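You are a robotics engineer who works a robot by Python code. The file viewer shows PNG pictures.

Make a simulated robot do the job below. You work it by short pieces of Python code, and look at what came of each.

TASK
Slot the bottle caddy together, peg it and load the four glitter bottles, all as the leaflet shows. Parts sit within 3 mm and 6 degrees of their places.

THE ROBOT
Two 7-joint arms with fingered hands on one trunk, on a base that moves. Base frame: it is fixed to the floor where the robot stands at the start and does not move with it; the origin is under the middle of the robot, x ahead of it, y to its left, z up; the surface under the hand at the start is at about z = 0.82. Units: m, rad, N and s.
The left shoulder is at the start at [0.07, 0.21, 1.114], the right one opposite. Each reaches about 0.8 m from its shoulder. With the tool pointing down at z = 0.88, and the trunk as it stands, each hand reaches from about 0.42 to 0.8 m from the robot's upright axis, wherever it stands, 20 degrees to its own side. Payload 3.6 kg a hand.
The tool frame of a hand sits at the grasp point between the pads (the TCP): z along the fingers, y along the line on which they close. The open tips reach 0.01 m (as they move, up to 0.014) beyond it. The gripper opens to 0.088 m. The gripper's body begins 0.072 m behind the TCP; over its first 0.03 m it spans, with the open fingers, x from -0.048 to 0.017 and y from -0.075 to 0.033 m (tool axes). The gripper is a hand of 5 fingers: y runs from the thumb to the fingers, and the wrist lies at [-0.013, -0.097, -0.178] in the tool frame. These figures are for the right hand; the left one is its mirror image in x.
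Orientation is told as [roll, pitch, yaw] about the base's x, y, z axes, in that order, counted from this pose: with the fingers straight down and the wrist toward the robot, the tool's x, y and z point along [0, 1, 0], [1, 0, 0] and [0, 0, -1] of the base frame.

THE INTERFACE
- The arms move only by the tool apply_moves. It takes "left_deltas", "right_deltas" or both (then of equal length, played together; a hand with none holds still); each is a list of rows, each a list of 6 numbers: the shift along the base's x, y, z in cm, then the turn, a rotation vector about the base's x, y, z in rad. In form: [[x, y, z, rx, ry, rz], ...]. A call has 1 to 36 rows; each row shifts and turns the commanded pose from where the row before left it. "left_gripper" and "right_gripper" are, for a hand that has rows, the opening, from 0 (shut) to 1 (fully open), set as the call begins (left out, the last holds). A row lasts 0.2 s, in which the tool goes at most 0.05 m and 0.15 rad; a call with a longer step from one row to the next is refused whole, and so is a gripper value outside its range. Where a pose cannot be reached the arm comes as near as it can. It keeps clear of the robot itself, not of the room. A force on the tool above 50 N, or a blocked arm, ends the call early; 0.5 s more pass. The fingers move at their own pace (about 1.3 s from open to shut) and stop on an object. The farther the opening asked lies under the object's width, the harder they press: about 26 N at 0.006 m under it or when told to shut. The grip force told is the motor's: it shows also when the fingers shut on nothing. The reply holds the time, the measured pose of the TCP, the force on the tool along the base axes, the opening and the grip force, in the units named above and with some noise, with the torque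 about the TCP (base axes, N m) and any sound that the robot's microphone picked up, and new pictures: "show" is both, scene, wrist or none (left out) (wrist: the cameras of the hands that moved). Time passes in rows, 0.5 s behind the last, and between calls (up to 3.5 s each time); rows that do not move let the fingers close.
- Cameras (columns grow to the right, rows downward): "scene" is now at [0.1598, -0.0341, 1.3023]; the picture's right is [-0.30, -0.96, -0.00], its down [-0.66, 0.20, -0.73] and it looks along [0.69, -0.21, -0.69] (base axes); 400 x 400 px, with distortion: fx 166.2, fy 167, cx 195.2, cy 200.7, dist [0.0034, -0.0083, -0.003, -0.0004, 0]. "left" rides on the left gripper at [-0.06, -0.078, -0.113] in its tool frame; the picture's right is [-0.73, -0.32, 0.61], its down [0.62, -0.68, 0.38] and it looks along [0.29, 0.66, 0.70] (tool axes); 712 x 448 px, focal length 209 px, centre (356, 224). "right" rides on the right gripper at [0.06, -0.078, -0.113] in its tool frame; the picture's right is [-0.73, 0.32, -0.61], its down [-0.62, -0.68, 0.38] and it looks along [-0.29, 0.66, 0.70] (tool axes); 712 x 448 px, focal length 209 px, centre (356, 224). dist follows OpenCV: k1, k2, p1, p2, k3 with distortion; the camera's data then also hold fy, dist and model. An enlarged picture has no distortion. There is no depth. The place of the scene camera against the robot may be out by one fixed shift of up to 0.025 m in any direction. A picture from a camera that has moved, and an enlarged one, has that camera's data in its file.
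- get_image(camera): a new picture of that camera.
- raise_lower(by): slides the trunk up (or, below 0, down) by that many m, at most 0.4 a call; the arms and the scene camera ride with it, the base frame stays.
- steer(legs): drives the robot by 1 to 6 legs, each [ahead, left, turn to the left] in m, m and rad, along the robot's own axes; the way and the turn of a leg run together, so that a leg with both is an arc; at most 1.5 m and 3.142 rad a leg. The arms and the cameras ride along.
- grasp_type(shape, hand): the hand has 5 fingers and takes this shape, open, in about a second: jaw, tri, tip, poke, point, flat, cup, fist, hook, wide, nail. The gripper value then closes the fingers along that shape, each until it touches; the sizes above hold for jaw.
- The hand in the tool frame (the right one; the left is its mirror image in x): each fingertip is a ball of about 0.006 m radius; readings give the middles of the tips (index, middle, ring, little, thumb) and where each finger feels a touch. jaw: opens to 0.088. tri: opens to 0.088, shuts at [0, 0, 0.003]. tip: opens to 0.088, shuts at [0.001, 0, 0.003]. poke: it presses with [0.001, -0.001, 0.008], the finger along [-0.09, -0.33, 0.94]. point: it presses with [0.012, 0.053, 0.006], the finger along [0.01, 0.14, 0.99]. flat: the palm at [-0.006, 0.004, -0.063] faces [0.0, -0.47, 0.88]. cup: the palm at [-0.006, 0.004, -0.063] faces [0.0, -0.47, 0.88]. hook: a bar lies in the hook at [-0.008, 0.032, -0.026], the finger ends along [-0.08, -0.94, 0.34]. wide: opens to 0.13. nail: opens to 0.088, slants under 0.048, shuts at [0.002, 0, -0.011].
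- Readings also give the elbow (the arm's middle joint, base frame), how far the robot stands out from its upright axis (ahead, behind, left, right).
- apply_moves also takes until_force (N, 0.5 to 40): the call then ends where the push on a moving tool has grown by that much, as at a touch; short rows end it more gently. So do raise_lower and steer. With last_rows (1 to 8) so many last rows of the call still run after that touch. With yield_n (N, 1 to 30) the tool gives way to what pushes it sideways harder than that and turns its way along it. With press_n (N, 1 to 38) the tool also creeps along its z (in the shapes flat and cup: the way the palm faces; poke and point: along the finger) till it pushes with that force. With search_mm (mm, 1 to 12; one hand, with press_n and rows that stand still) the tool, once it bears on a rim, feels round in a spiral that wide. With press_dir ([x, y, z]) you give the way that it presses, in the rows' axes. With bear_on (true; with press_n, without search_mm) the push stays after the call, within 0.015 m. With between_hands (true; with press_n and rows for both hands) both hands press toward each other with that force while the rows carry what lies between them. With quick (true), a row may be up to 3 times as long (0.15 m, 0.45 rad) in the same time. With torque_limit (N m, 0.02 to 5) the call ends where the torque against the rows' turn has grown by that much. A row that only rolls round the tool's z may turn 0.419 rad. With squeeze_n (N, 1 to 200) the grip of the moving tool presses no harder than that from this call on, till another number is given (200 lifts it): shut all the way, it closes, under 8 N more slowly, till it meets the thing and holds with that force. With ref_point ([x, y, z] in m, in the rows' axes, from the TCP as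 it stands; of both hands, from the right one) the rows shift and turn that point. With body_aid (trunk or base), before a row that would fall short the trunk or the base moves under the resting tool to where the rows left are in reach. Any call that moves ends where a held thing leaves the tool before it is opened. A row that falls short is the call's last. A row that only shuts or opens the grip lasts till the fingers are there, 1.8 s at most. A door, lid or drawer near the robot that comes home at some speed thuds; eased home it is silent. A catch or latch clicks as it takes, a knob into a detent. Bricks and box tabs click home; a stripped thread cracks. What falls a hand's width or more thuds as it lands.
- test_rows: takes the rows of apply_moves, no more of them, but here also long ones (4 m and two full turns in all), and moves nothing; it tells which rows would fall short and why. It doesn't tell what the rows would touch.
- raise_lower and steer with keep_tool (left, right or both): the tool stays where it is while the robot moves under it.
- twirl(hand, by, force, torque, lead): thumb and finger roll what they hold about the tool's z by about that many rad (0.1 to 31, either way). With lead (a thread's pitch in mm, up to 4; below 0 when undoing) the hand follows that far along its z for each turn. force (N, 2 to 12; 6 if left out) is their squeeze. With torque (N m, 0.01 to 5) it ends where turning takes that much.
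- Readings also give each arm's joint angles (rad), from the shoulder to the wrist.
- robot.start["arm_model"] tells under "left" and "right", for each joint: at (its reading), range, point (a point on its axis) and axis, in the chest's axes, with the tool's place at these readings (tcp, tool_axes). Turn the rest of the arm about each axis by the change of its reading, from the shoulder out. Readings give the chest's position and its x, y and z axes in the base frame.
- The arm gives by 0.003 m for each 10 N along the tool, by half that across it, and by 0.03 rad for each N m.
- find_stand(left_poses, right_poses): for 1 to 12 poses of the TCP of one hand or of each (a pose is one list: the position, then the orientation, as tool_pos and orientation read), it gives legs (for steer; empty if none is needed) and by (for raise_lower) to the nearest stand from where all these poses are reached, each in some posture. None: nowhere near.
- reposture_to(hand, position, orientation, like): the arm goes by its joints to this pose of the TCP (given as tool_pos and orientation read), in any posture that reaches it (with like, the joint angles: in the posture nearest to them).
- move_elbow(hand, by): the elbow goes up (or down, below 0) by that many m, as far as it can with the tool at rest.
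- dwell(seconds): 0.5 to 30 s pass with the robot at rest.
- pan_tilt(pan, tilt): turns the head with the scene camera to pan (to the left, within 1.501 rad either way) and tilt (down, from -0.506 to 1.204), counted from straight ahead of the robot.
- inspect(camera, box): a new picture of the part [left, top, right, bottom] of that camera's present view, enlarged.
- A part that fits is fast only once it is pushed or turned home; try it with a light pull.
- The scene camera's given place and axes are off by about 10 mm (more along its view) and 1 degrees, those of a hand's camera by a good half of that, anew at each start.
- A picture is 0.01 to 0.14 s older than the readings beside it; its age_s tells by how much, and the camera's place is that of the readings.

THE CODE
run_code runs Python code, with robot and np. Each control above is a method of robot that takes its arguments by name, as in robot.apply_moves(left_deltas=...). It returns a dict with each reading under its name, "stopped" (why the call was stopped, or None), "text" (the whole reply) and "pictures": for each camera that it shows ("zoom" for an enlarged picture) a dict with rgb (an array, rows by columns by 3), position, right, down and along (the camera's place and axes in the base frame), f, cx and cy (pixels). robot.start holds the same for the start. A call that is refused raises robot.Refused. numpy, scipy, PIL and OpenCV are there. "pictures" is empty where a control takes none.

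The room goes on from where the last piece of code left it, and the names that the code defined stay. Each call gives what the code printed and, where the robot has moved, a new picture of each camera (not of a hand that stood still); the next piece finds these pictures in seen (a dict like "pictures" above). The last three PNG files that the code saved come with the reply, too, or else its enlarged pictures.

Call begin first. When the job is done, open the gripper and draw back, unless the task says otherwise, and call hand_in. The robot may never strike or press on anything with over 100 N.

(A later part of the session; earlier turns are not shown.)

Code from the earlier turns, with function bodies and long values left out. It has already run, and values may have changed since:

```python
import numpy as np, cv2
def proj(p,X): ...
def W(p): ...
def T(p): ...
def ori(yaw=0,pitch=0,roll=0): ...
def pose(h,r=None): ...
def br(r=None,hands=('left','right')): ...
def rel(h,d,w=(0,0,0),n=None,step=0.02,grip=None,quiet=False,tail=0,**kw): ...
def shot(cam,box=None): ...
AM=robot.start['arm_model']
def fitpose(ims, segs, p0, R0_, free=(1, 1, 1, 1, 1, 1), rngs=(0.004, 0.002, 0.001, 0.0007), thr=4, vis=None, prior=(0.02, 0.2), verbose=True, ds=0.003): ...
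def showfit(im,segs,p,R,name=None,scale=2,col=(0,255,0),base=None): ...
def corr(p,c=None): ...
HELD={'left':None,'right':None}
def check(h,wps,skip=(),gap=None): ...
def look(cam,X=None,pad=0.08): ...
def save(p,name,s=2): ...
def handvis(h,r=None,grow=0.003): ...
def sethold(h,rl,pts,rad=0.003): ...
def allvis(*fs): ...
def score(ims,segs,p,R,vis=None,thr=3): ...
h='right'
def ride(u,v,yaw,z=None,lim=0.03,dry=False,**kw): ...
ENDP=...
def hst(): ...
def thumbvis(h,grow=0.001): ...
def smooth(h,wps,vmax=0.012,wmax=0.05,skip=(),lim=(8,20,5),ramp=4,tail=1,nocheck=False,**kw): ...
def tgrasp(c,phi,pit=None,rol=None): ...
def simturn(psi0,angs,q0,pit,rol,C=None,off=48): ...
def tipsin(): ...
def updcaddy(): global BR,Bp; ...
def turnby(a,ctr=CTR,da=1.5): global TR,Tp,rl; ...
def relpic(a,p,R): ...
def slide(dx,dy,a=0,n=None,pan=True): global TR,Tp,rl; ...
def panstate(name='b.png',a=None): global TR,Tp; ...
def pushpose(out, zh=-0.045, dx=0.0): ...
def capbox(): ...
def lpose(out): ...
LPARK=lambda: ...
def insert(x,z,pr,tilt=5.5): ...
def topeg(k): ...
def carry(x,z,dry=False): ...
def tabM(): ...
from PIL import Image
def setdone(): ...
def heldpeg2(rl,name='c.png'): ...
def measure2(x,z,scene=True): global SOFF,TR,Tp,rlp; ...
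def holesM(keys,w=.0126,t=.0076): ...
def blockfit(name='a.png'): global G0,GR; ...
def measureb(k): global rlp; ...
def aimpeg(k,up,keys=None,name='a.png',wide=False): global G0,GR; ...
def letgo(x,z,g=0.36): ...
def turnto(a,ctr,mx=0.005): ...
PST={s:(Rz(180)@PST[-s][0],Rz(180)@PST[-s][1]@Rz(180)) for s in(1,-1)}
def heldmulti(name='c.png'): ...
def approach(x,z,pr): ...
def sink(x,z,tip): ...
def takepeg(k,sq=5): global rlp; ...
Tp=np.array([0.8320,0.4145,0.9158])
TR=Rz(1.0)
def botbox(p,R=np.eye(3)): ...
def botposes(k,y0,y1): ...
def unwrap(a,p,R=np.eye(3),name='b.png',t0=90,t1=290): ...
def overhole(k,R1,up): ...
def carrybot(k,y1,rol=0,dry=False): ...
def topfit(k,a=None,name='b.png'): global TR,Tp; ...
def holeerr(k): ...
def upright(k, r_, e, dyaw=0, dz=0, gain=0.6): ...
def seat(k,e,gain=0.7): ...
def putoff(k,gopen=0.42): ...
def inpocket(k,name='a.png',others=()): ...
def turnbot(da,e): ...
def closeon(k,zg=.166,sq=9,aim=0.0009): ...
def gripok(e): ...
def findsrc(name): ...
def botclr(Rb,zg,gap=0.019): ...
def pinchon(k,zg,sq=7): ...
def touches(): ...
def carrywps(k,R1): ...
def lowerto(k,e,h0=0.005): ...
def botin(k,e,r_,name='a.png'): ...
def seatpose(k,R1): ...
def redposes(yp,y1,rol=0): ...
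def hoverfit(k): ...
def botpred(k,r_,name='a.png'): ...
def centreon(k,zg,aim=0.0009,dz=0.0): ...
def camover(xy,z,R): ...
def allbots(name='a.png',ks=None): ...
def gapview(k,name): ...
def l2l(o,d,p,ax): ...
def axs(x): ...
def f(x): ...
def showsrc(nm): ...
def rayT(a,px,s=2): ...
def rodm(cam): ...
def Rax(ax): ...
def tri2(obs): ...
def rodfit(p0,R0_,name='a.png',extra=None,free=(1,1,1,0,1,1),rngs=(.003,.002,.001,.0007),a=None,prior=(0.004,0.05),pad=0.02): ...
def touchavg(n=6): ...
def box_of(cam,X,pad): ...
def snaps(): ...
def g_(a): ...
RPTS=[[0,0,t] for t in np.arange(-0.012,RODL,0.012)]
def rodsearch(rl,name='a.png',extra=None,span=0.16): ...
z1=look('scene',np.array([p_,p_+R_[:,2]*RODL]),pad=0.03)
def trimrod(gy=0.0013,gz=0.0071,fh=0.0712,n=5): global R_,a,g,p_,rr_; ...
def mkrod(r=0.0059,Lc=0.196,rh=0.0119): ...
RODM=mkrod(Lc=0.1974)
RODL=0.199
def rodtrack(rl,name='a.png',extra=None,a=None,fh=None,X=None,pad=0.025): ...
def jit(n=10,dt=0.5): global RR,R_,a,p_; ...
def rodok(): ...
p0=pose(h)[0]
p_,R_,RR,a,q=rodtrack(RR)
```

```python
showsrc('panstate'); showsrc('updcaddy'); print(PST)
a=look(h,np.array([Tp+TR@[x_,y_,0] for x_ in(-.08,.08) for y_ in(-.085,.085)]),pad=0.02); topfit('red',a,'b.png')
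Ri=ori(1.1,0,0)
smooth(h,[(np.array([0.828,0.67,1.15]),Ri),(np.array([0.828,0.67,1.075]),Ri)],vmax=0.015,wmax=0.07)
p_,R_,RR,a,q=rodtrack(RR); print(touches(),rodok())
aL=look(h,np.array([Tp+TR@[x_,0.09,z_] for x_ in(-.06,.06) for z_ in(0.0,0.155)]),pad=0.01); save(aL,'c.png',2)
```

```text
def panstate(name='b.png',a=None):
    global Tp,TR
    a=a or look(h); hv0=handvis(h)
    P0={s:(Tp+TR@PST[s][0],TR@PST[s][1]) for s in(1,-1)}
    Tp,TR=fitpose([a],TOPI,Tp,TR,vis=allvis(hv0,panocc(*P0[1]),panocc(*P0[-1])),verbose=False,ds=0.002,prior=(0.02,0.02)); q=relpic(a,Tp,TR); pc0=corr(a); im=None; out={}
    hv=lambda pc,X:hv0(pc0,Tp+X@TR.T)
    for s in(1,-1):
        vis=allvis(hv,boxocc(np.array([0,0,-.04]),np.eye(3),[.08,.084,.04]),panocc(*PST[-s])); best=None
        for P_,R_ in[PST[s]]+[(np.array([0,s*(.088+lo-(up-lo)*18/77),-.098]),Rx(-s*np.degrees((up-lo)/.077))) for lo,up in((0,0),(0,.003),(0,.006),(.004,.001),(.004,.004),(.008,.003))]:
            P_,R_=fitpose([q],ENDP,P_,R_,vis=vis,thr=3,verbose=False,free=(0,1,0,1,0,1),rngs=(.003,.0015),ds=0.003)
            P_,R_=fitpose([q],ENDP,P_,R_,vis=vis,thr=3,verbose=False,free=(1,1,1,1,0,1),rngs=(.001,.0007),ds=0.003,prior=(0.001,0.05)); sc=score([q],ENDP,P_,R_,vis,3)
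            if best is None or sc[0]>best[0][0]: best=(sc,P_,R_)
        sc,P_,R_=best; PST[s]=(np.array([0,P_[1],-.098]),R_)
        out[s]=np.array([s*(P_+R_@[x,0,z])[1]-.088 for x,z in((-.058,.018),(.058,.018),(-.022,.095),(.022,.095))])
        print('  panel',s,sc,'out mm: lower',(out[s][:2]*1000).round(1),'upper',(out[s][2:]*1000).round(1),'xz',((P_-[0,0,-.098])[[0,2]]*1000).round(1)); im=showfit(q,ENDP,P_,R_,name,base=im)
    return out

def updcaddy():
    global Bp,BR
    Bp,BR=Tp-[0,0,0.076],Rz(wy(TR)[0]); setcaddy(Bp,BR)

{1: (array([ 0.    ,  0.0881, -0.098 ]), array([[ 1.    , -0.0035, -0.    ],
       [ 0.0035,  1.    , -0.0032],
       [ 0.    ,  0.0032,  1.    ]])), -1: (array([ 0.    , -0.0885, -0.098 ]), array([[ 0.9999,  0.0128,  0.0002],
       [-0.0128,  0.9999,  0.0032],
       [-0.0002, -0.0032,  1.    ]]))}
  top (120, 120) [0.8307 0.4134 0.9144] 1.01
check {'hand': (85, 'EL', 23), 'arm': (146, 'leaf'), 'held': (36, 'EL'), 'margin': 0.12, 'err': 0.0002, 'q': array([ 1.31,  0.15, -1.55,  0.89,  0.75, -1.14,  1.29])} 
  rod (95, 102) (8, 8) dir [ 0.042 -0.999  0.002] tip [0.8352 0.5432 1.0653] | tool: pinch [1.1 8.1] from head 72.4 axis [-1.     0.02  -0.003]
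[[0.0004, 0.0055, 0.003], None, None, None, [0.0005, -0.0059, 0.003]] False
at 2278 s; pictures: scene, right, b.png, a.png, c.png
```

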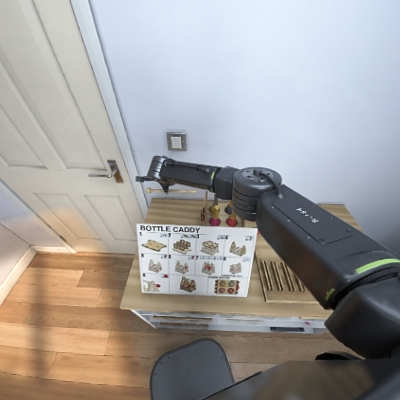

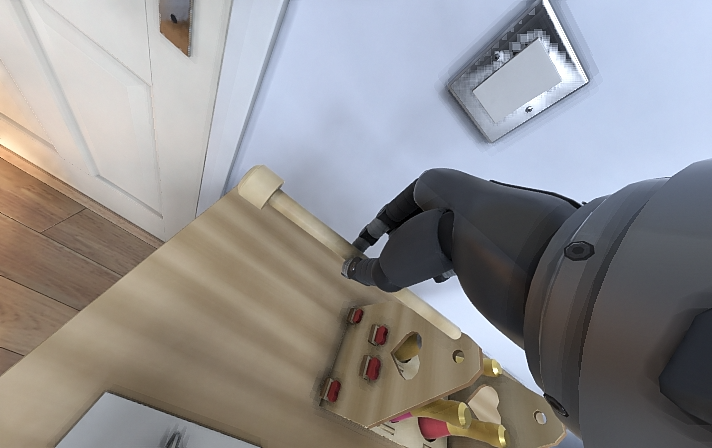

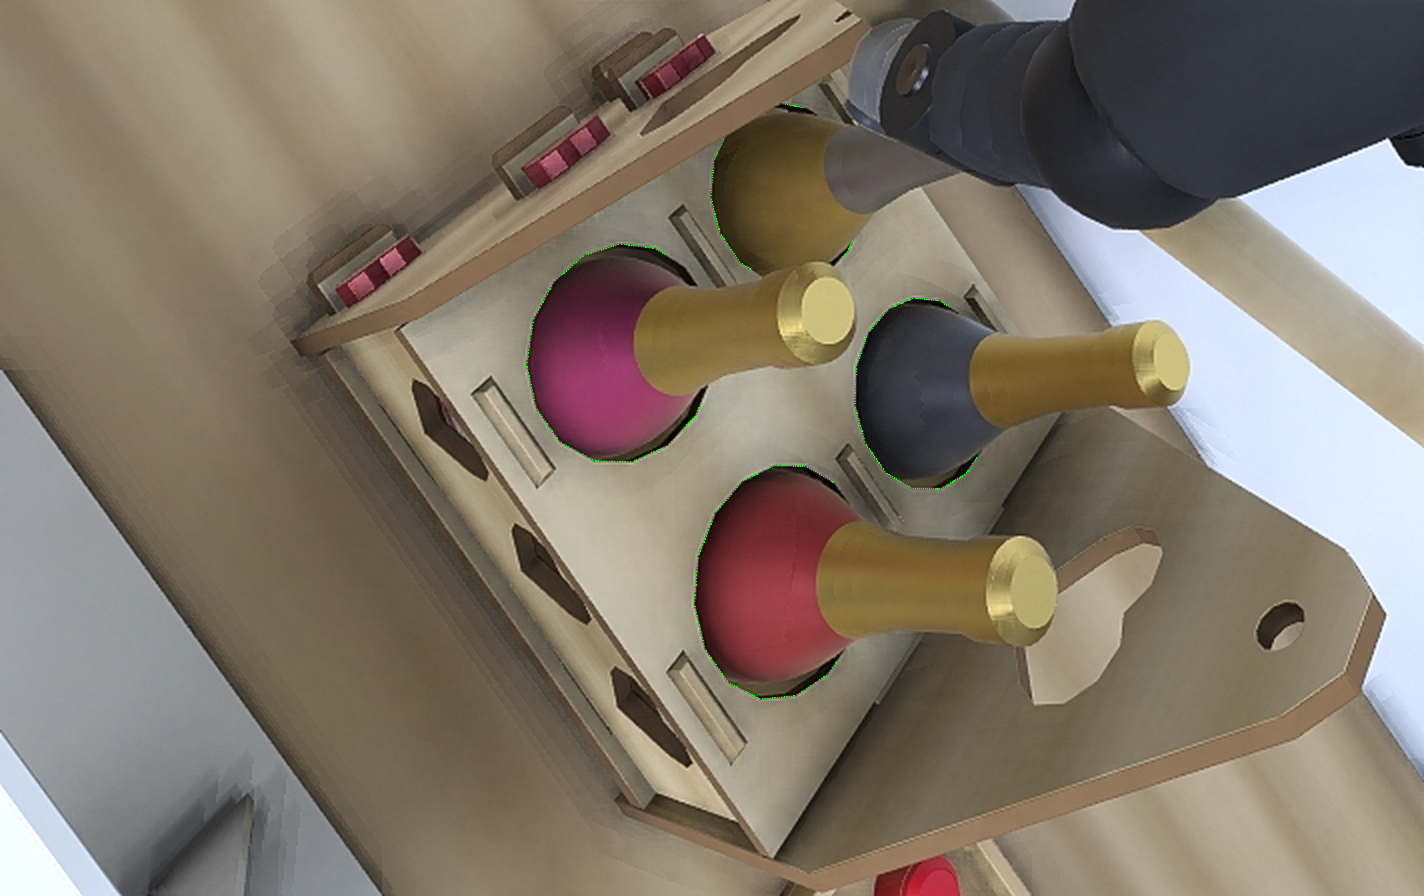

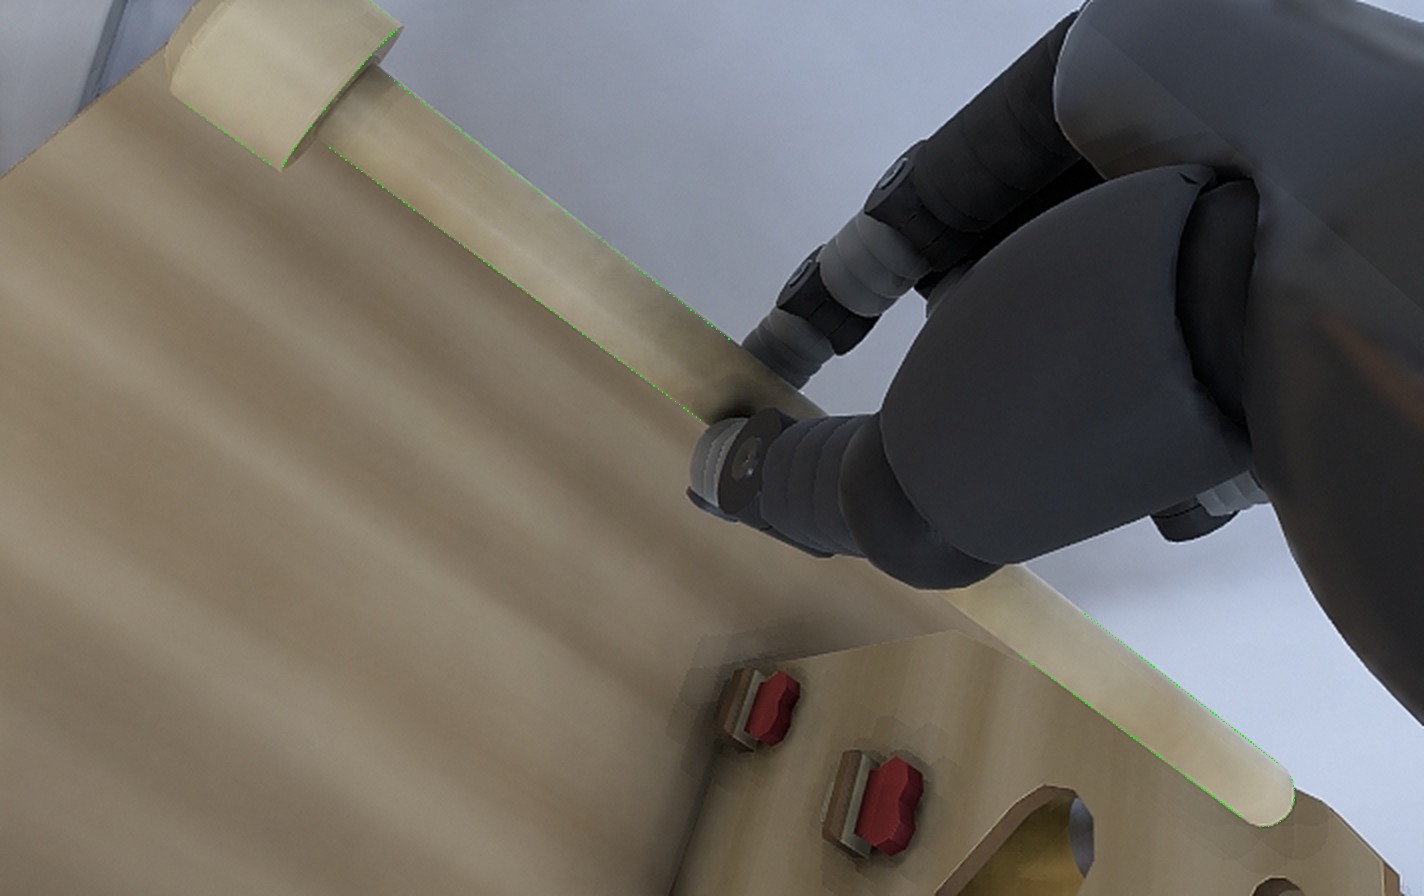

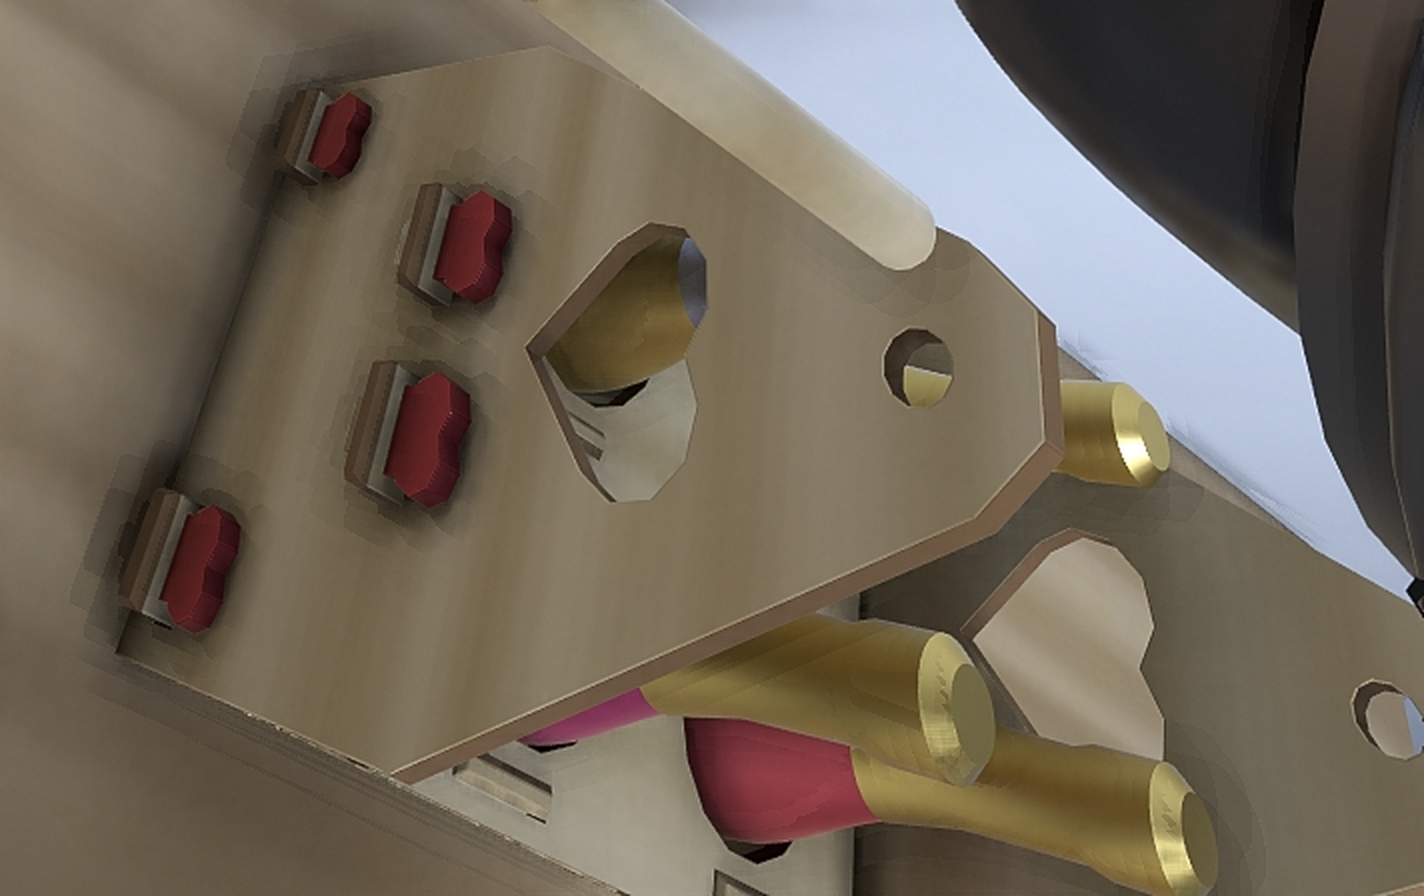

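```python
P0,R0p=Tp+TR@PST[1][0],TR@PST[1][1]
Pp,Rp_=fitpose([aL],ENDP,P0,R0p,vis=allvis(handvis(h)),thr=3,rngs=(.004,.003,.0015,.001),ds=0.003,prior=(0.004,0.02)); print(P0,Pp)
def onpan(a,px,P,R,side=1,s=2):
    o,d=rayT(a,px,s); o=R.T@(o-P); d=R.T@d; t=(side*0.003-o[1])/d[1]; return (o+t*d)[[0,2]]*1000
for q in [(1040,313),(1046,442),(973,517),(968,243),(392,775),(549,46),(882,362),(954,372),(916,327),(920,407),(526,347),(685,358),(697,403),(653,498),(610,502),(706,262),(688,230),(650,222)]: print(q,onpan(aL,q,Pp,Rp_).round(1))
showfit(aL,ENDP,Pp,Rp_,'a.png'); print(AM['right']['range'])
```

```text
fit p [0.8312 0.5026 0.8177] ypr [ 0.66 -0.29 -0.49] n [(313, 424)] med 0.12 sd [0.06 0.14 0.2  0.06 0.03 0.07]
[0.8292 0.5015 0.8164] [0.8312 0.5026 0.8177]
(1040, 313) [  9.4 249.5]
(1046, 442) [-10.  249.3]
(973, 517) [-21.6 237. ]
(968, 243) [ 21.3 237.2]
(392, 775) [-79.3 116.3]
(549, 46) [ 79.1 114.3]
(882, 362) [  0.5 220.5]
(954, 372) [ -0.5 234.1]
(916, 327) [  6.6 227. ]
(920, 407) [ -6.4 227.9]
(526, 347) [ -0.2 129.4]
(685, 358) [ -0.7 176. ]
(697, 403) [ -8.8 180.3]
(653, 498) [-26.  172.3]
(610, 502) [-27.8 161.7]
(706, 262) [ 18.6 178.5]
(688, 230) [ 25.5 172.5]
(650, 222) [ 27.7 161.2]
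[[-1.15192, 2.96706], [-0.40143, 2.56563], [-2.56563, 2.56563], [0.03491, 2.51327], [-2.86234, 2.86234], [-1.41372, 1.41372], [-3.00197, 3.00197]]
at 2278 s; pictures: a.png
```

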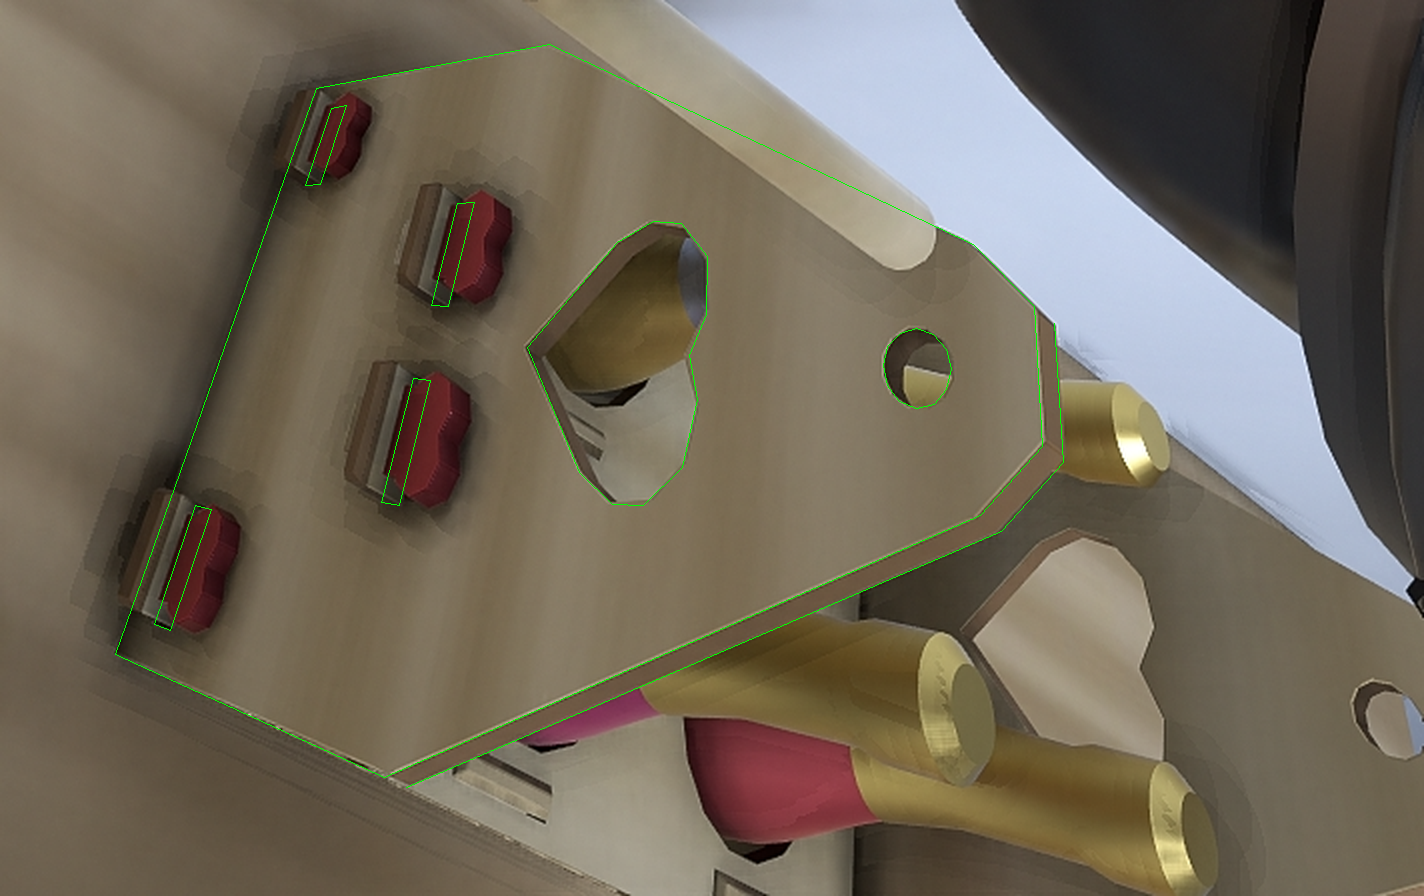

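```python
HZ=0.2273; PAN={1:(Pp,Rp_)}
def rodocc(p,R,grow=0.0015):
    ax=R[:,2]
    def f(pc,X):
        o=T(pc['position']); d=X-o; l=np.linalg.norm(d,axis=1); d=d/l[:,None]; ts=np.arange(-0.012,RODL-0.002,0.003); C=p+ts[:,None]*ax; r=np.where(ts<0.002,0.013,0.0062)+grow
        t=np.clip(d@(C-o).T,0,l[:,None]); D=np.linalg.norm(o+d[:,None]*t[...,None]-C[None],axis=2); return (D>r).all(1)
    return f
def panelfit(s,a,extra=(),upper=0.09,free=(1,1,1,1,1,1)):
    P0,R0p=PAN[s]; vis=allvis(handvis(h),thumbvis(h),lambda pc,X:X[:,2]>P0[2]+upper,*extra)
    P,R=fitpose([a],ENDP,P0,R0p,vis=vis,thr=3,rngs=(.003,.002,.001,.0007),ds=0.0015,prior=(0.003,0.004),verbose=False,free=free); sc=score([a],ENDP,P,R,vis,3); assert sc[0]>0.55*sc[1],sc
    return P,R,sc
def aimrod(name='a.png'):
    global p_,R_,RR
    p_,R_,RR,a,q=rodtrack(RR,None); assert q>0.85
    P0,R0p=PAN[1]; a2=look(h,np.array([P0+R0p@[x_,0,z_] for x_,z_ in((-.06,.13),(.06,.13),(-.02,.25),(.02,.25))]+[p_+R_[:,2]*0.17]),pad=0.004)
    P,R,sc=panelfit(1,a2,(rodocc(p_,R_),)); tip=R.T@(p_+R_[:,2]*RODL-P)-[0,0.003,HZ]; d=R.T@R_[:,2]
    if name: showfit(a2,RODM,p_,R_,name,base=showfit(a2,ENDP,P,R,name))
    print('   panel',sc,(P+R@[0,0.003,HZ]).round(4),'tip vs hole mm',(tip*1000).round(1),'dir',d.round(3)); PAN[1]=(P,R); return tip,d
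Ri=ori(0.5,0,0); pI=np.array([0.8285,0.648,1.052]); print(check(h,[(pI,Ri),(pI-[0,0.115,0],Ri)]))
smooth(h,(pI,Ri),vmax=0.008,lim=(8,20,3)); tip,d=aimrod()
```

```text
{'hand': (14, 'EL', 31), 'arm': (122, 'EL'), 'held': (-12, 'EL'), 'margin': 0.3, 'err': 0.0002, 'q': array([ 1.27,  0.59, -1.62,  1.33,  0.72, -1.09,  1.37])}
check {'hand': (104, 'EL', 36), 'arm': (128, 'leaf'), 'held': (14, 'EL'), 'margin': 0.3, 'err': 0.0001, 'q': array([ 1.28,  0.21, -1.6 ,  0.93,  0.75, -1.09,  1.33])} 
  rod (97, 104) (8, 8) dir [ 0.043 -0.999 -0.013] tip [0.834  0.5243 1.0446] | tool: pinch [-0.2  6. ] from head 72.3 axis [-0.999  0.031  0.014]
   panel (124, 211) [0.8304 0.5057 1.0449] tip vs hole mm [ 3.9 18.6 -0.5] dir [ 0.033 -0.999  0.005]
at 2280 s; pictures: scene, right, a.png
```

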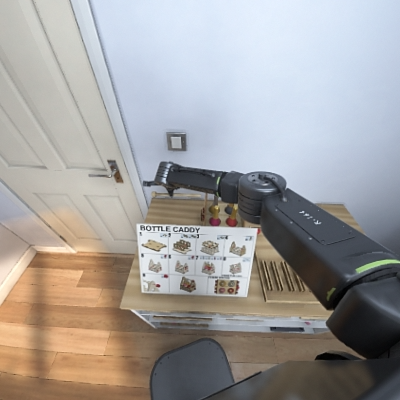

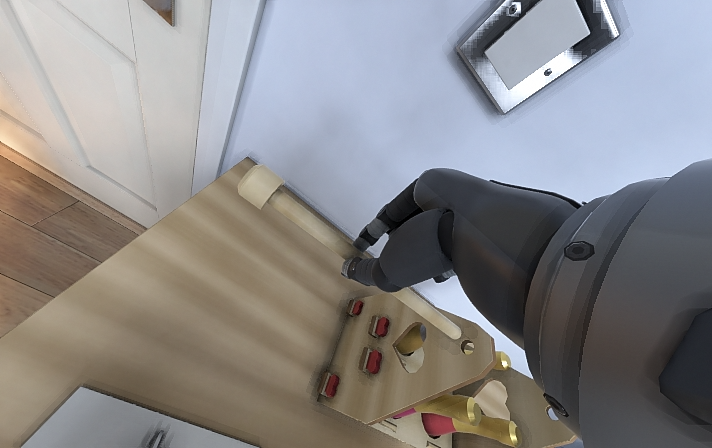

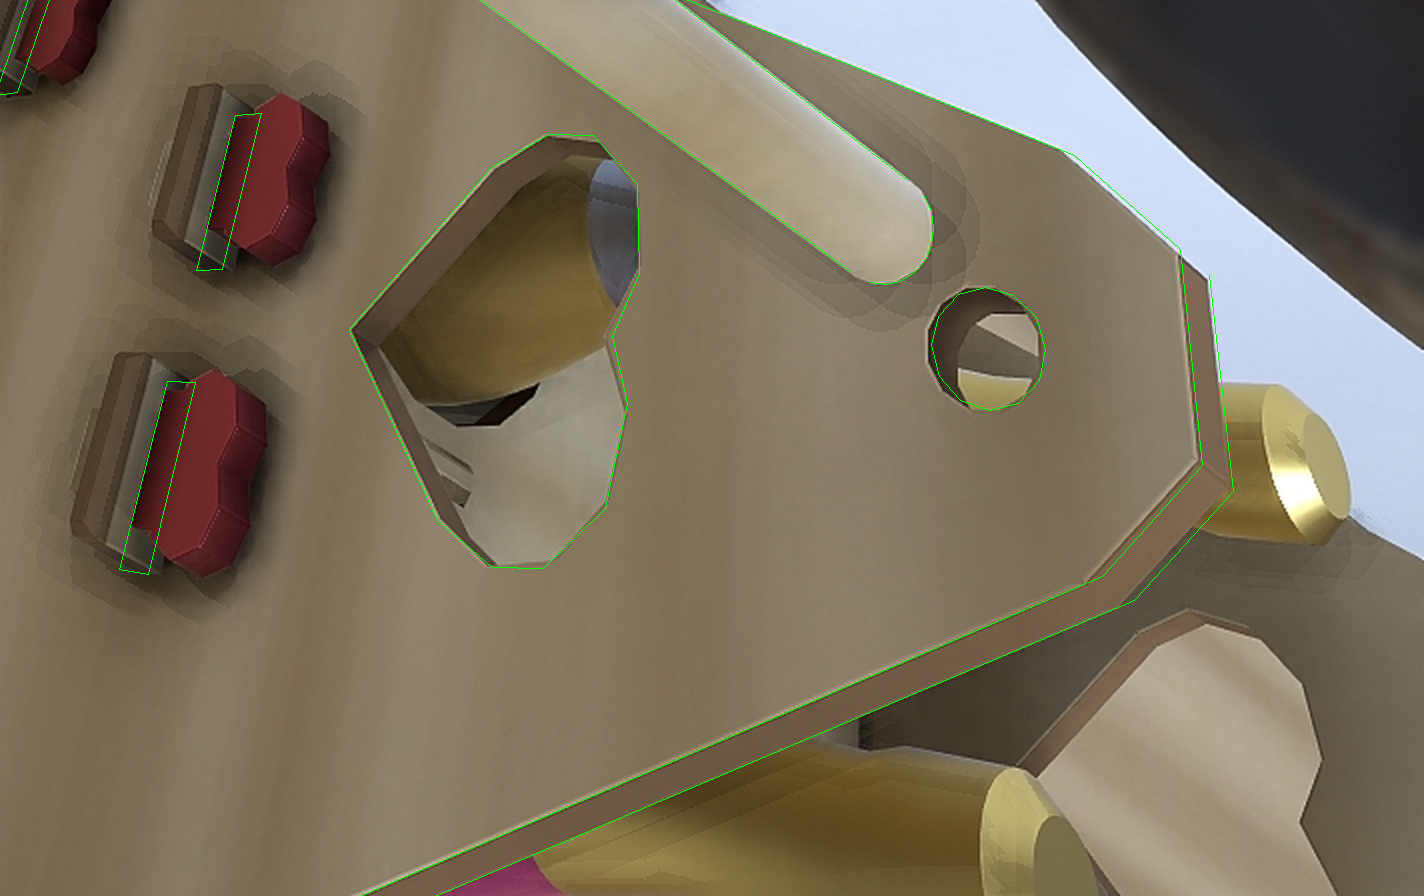

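```python
def servo1(y=0.004,n=8,tol=0.0007):
    for i in range(n):
        tip,d=aimrod(); err=np.array([0,y,-0.0003])-tip
        if abs(err[0])<tol and abs(err[2])<tol and abs(err[1])<0.0015: return tip
        rel(h,PAN[1][1]@(err*[0.9,0.9,0.9]),step=0.005,tail=2,quiet=True,until_force=1.5)
    return None
tip=servo1(); hst(); print(touches())
z1=look('scene',np.array([PAN[1][0]+[0,0.02,HZ]]),pad=0.05); save(z1,'b.png',2)
```

```text
rod (95, 104) (8, 8) dir [ 0.044 -0.999 -0.014] tip [0.8341 0.5243 1.0446] | tool: pinch [-0.2  5.9] from head 72.3 axis [-0.999  0.031  0.015]
   panel (123, 211) [0.8304 0.5057 1.0449] tip vs hole mm [ 3.9 18.6 -0.6] dir [ 0.034 -0.999  0.005]
  rod (94, 104) (7, 8) dir [ 0.044 -0.999 -0.015] tip [0.8304 0.5096 1.0442] | tool: pinch [-0.3  5.8] from head 72.3 axis [-0.999  0.031  0.016]
Traceback (most recent call last):
  File "code412", line 7, in <module>
    tip=servo1(); hst(); print(touches())
  File "code412", line 3, in servo1
    tip,d=aimrod(); err=np.array([0,y,-0.0003])-tip
          ~~~~~~^^
  File "code411", line 16, in aimrod
    P,R,sc=panelfit(1,a2,(rodocc(p_,R_),)); tip=R.T@(p_+R_[:,2]*RODL-P)-[0,0.003,HZ]; d=R.T@R_[:,2]
           ~~~~~~~~^^^^^^^^^^^^^^^^^^^^^^^
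  File "code411", line 10, in panelfit
    P,R=fitpose([a],ENDP,P0,R0p,vis=vis,thr=3,rngs=(.003,.002,.001,.0007),ds=0.0015,prior=(0.003,0.004),verbose=False,free=free); sc=score([a],ENDP,P,R,vis,3); assert sc[0]>0.55*sc[1],sc
                                                                                                                                                                       ^^^^^^^^^^^^^^^^
AssertionError: (111, 216)
at 2281 s; pictures: scene, right, a.png
```

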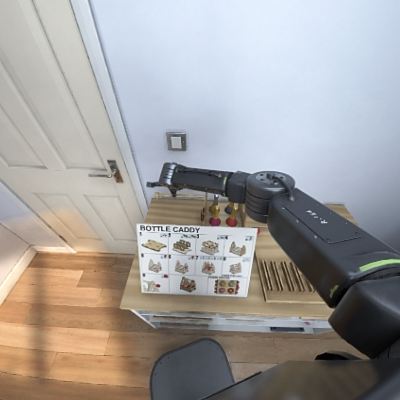

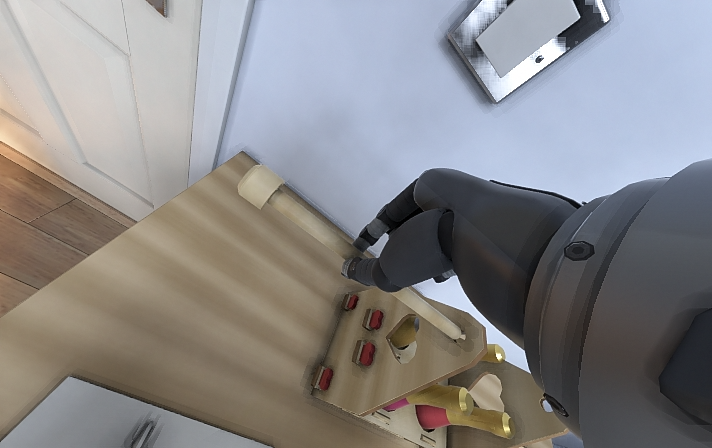

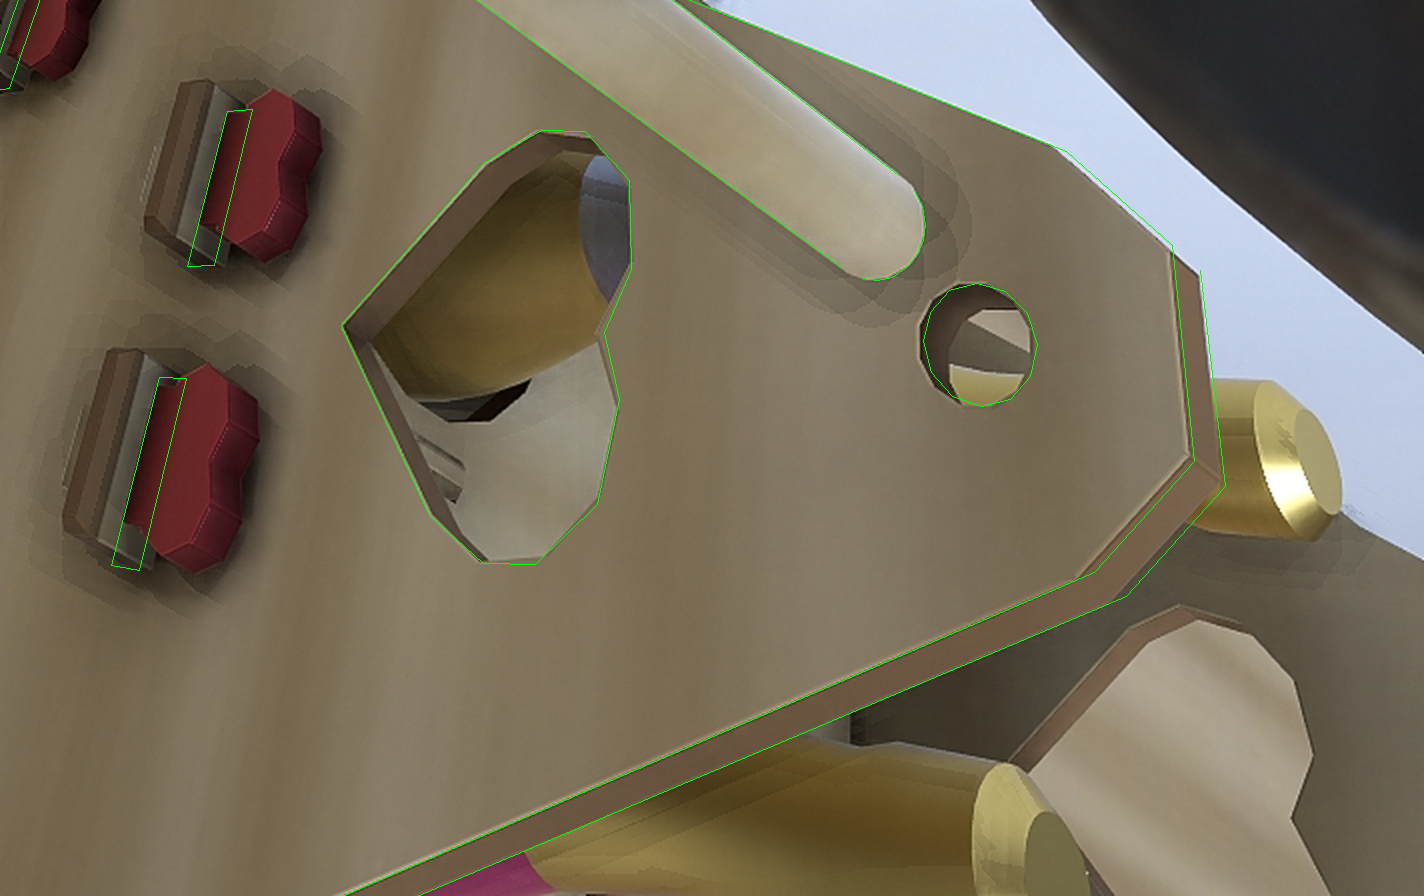

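```python
def panelfit(s,a,extra=(),upper=0.105,free=(1,1,1,1,1,1)):
    P0,R0p=PAN[s]; vis=allvis(handvis(h),thumbvis(h),lambda pc,X:X[:,2]>P0[2]+upper,*extra)
    P,R=fitpose([a],ENDP,P0,R0p,vis=vis,thr=3,rngs=(.003,.002,.001,.0007),ds=0.0015,prior=(0.003,0.004),verbose=False,free=free); sc=score([a],ENDP,P,R,vis,3); assert sc[0]>0.4*sc[1],sc
    return P,R,sc
tip,d=aimrod(); hst()
z1=look('scene',np.array([PAN[1][0]+[0,0.02,HZ]]),pad=0.05); save(z1,'b.png',2)
```

```text
rod (95, 104) (8, 8) dir [ 0.044 -0.999 -0.016] tip [0.8304 0.5097 1.0442] | tool: pinch [-0.3  5.8] from head 72.3 axis [-0.999  0.031  0.016]
   panel (116, 172) [0.8298 0.5055 1.0447] tip vs hole mm [ 0.6  4.1 -0.5] dir [ 0.032 -0.999 -0.012]
  hand [0.8247 0.6349 1.0531] [0.8 0.2 0.1] F [-0.56 -0.23  0.02]
at 2281 s; pictures: a.png, b.png
```

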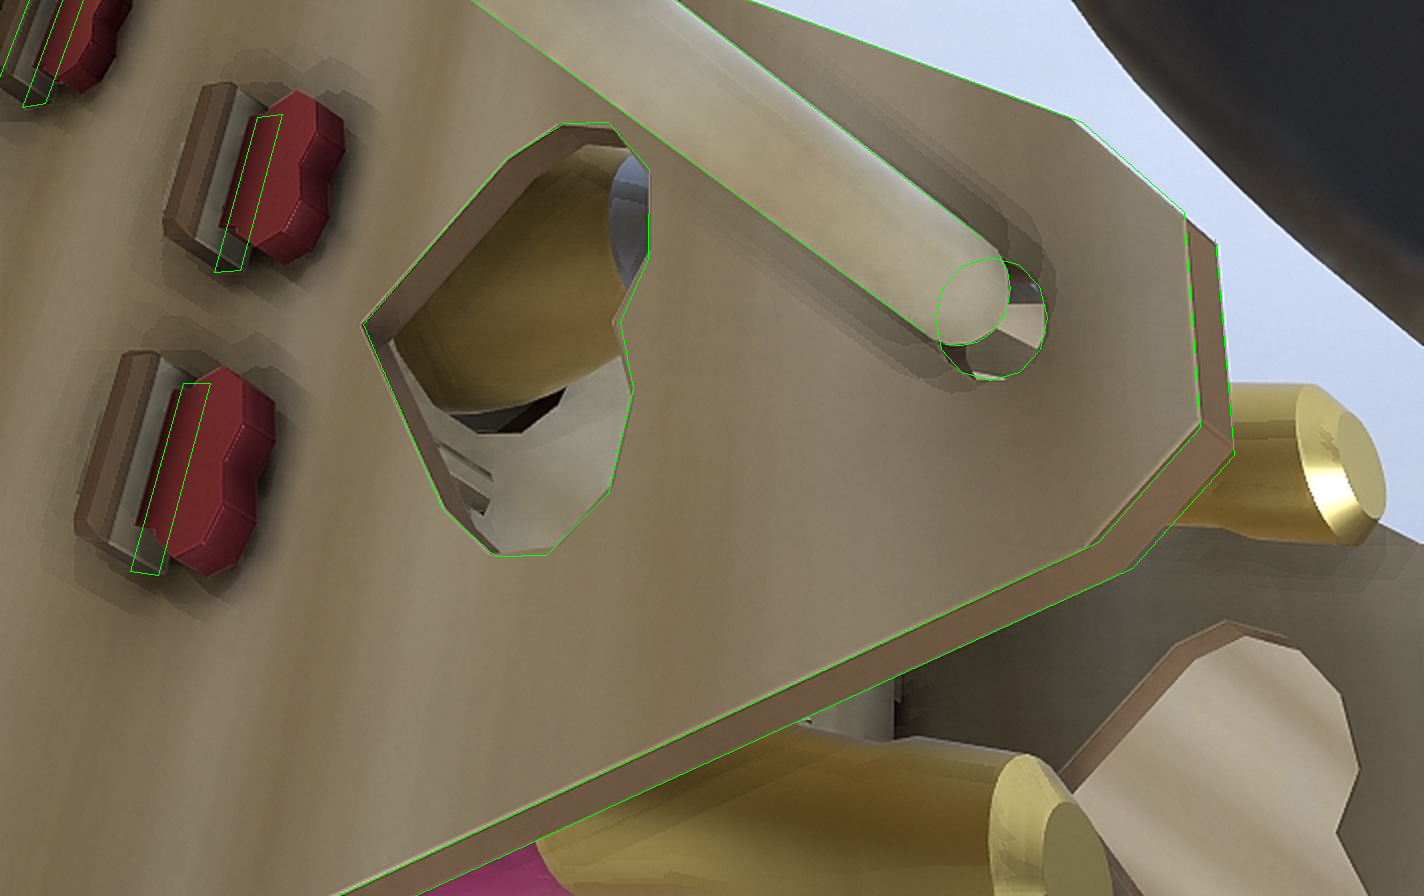

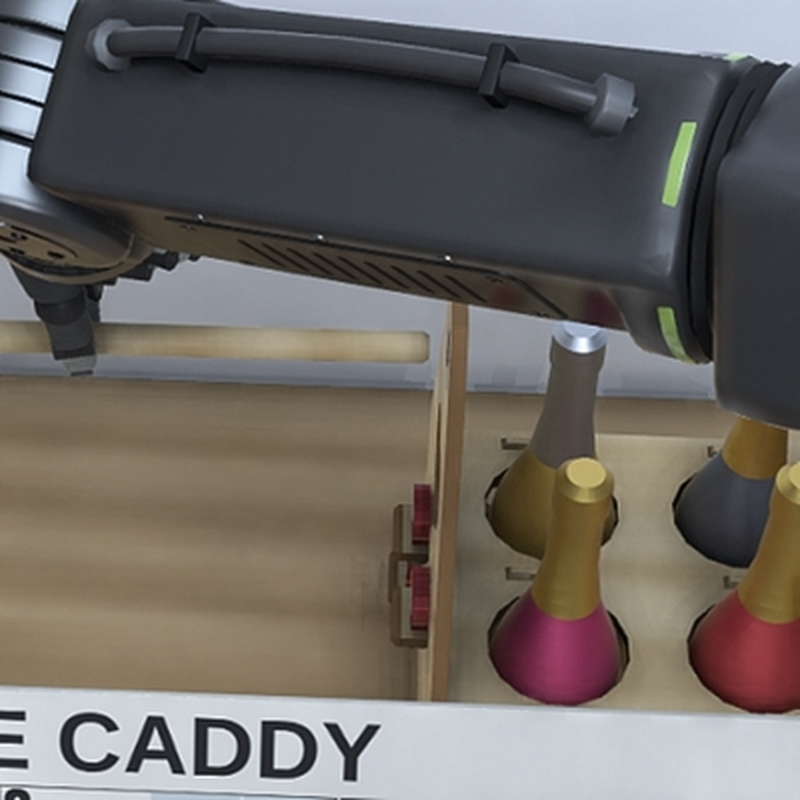

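```python
def scenezoom(X,r=17):
    pc=shot('scene'); q=proj(corr(pc),W(X))[0]; return shot('scene',[q[0]-r,q[1]-r,q[0]+r,q[1]+r])
Hc=PAN[1][0]+PAN[1][1]@[0,0.003,HZ]; z1=scenezoom(Hc+[0,0.005,0],14); print(z1['rgb'].shape,z1['f'])
im=Image.fromarray(z1['rgb']).resize((1200,1200),Image.BICUBIC); im.save('b.png')
print(proj(corr(z1),W(Hc))*3,proj(corr(z1),W(p_+R_[:,2]*RODL))*3,(proj(corr(z1),W(Hc+[0.001,0,0]))-proj(corr(z1),W(Hc)))*3,(proj(corr(z1),W(Hc+[0,0.001,0]))-proj(corr(z1),W(Hc)))*3,(proj(corr(z1),W(Hc+[0,0,0.001]))-proj(corr(z1),W(Hc)))*3)
```

```text
(400, 400, 3) 2264.5
[[685.0257 640.8399]] [[646.2784 638.4261]] [[ 0.1566 -6.6198]] [[-9.3509 -0.4871]] [[ 0.5565 -6.5939]]
at 2281 s; pictures: b.png
```

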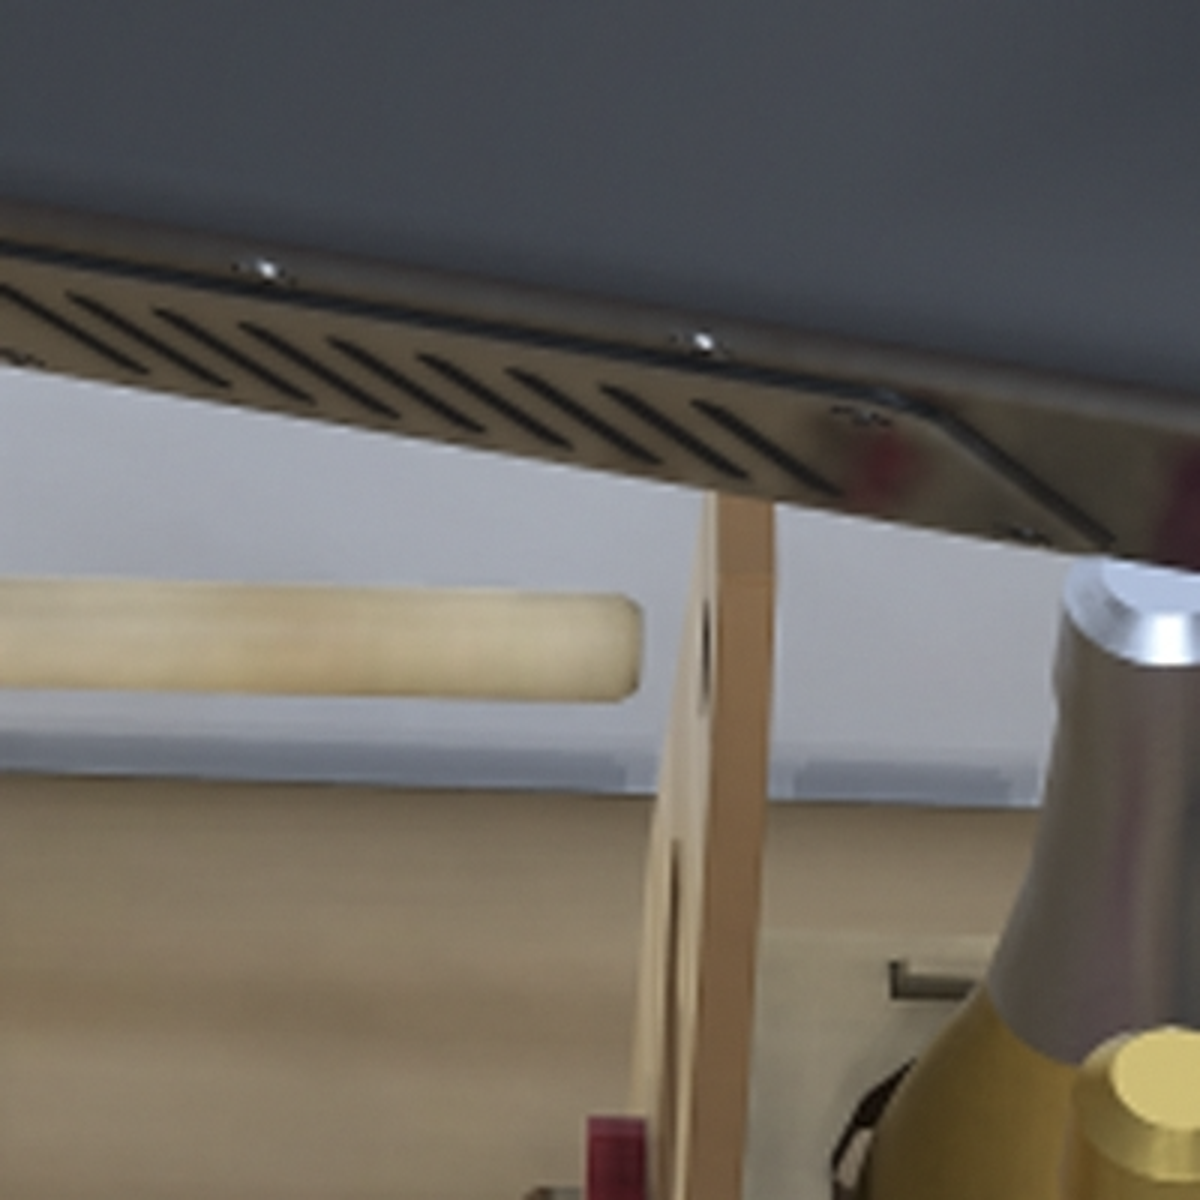

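```python
BIAS=np.array([-0.0011,0.0027,0.0017])
rel(h,[0.0005,-0.003,-0.0012],n=2,tail=3,quiet=True,until_force=1.5)
for i in range(5):
    tip,d=aimrod(); t_=tip+BIAS; print('   true',(t_*1000).round(1))
    if abs(t_[0])<0.0009 and abs(t_[2])<0.0009: break
    rel(h,[-0.8*t_[0],0,-0.8*t_[2]],n=1,tail=3,quiet=True)
else: raise RuntimeError('not aimed')
r=rel(h,[0.0001,-(t_[1]+0.0045),0],n=6,tail=2,quiet=True,until_force=1.5); print(r['stopped']); hst(); print(touches())
z1=scenezoom(Hc+[0,0.005,0],14); Image.fromarray(z1['rgb']).resize((900,900),Image.BICUBIC).save('b.png')
a=look(h,np.array([Hc,Hc+[0,0.2,0]]),pad=0.03); save(a,'c.png',2)
```

```text
rod (96, 105) (8, 8) dir [ 0.043 -0.999 -0.014] tip [0.8314 0.5073 1.0437] | tool: pinch [-0.2  5.9] from head 72.3 axis [-0.999  0.031  0.015]
   panel (120, 173) [0.8304 0.5064 1.0452] tip vs hole mm [ 0.9  1.  -1.5] dir [ 0.03  -0.999 -0.012]
   true [-0.2  3.7  0.2]
None
  hand [0.826  0.6237 1.0523] [ 0.7  0.2 -0.1] F [-0.11  0.57 -0.09] 
[[0.0004, 0.0064, 0.0033], None, None, None, [0.0013, -0.0055, 0.0032]]
at 2284 s; pictures: scene, right, a.png, b.png, c.png
```

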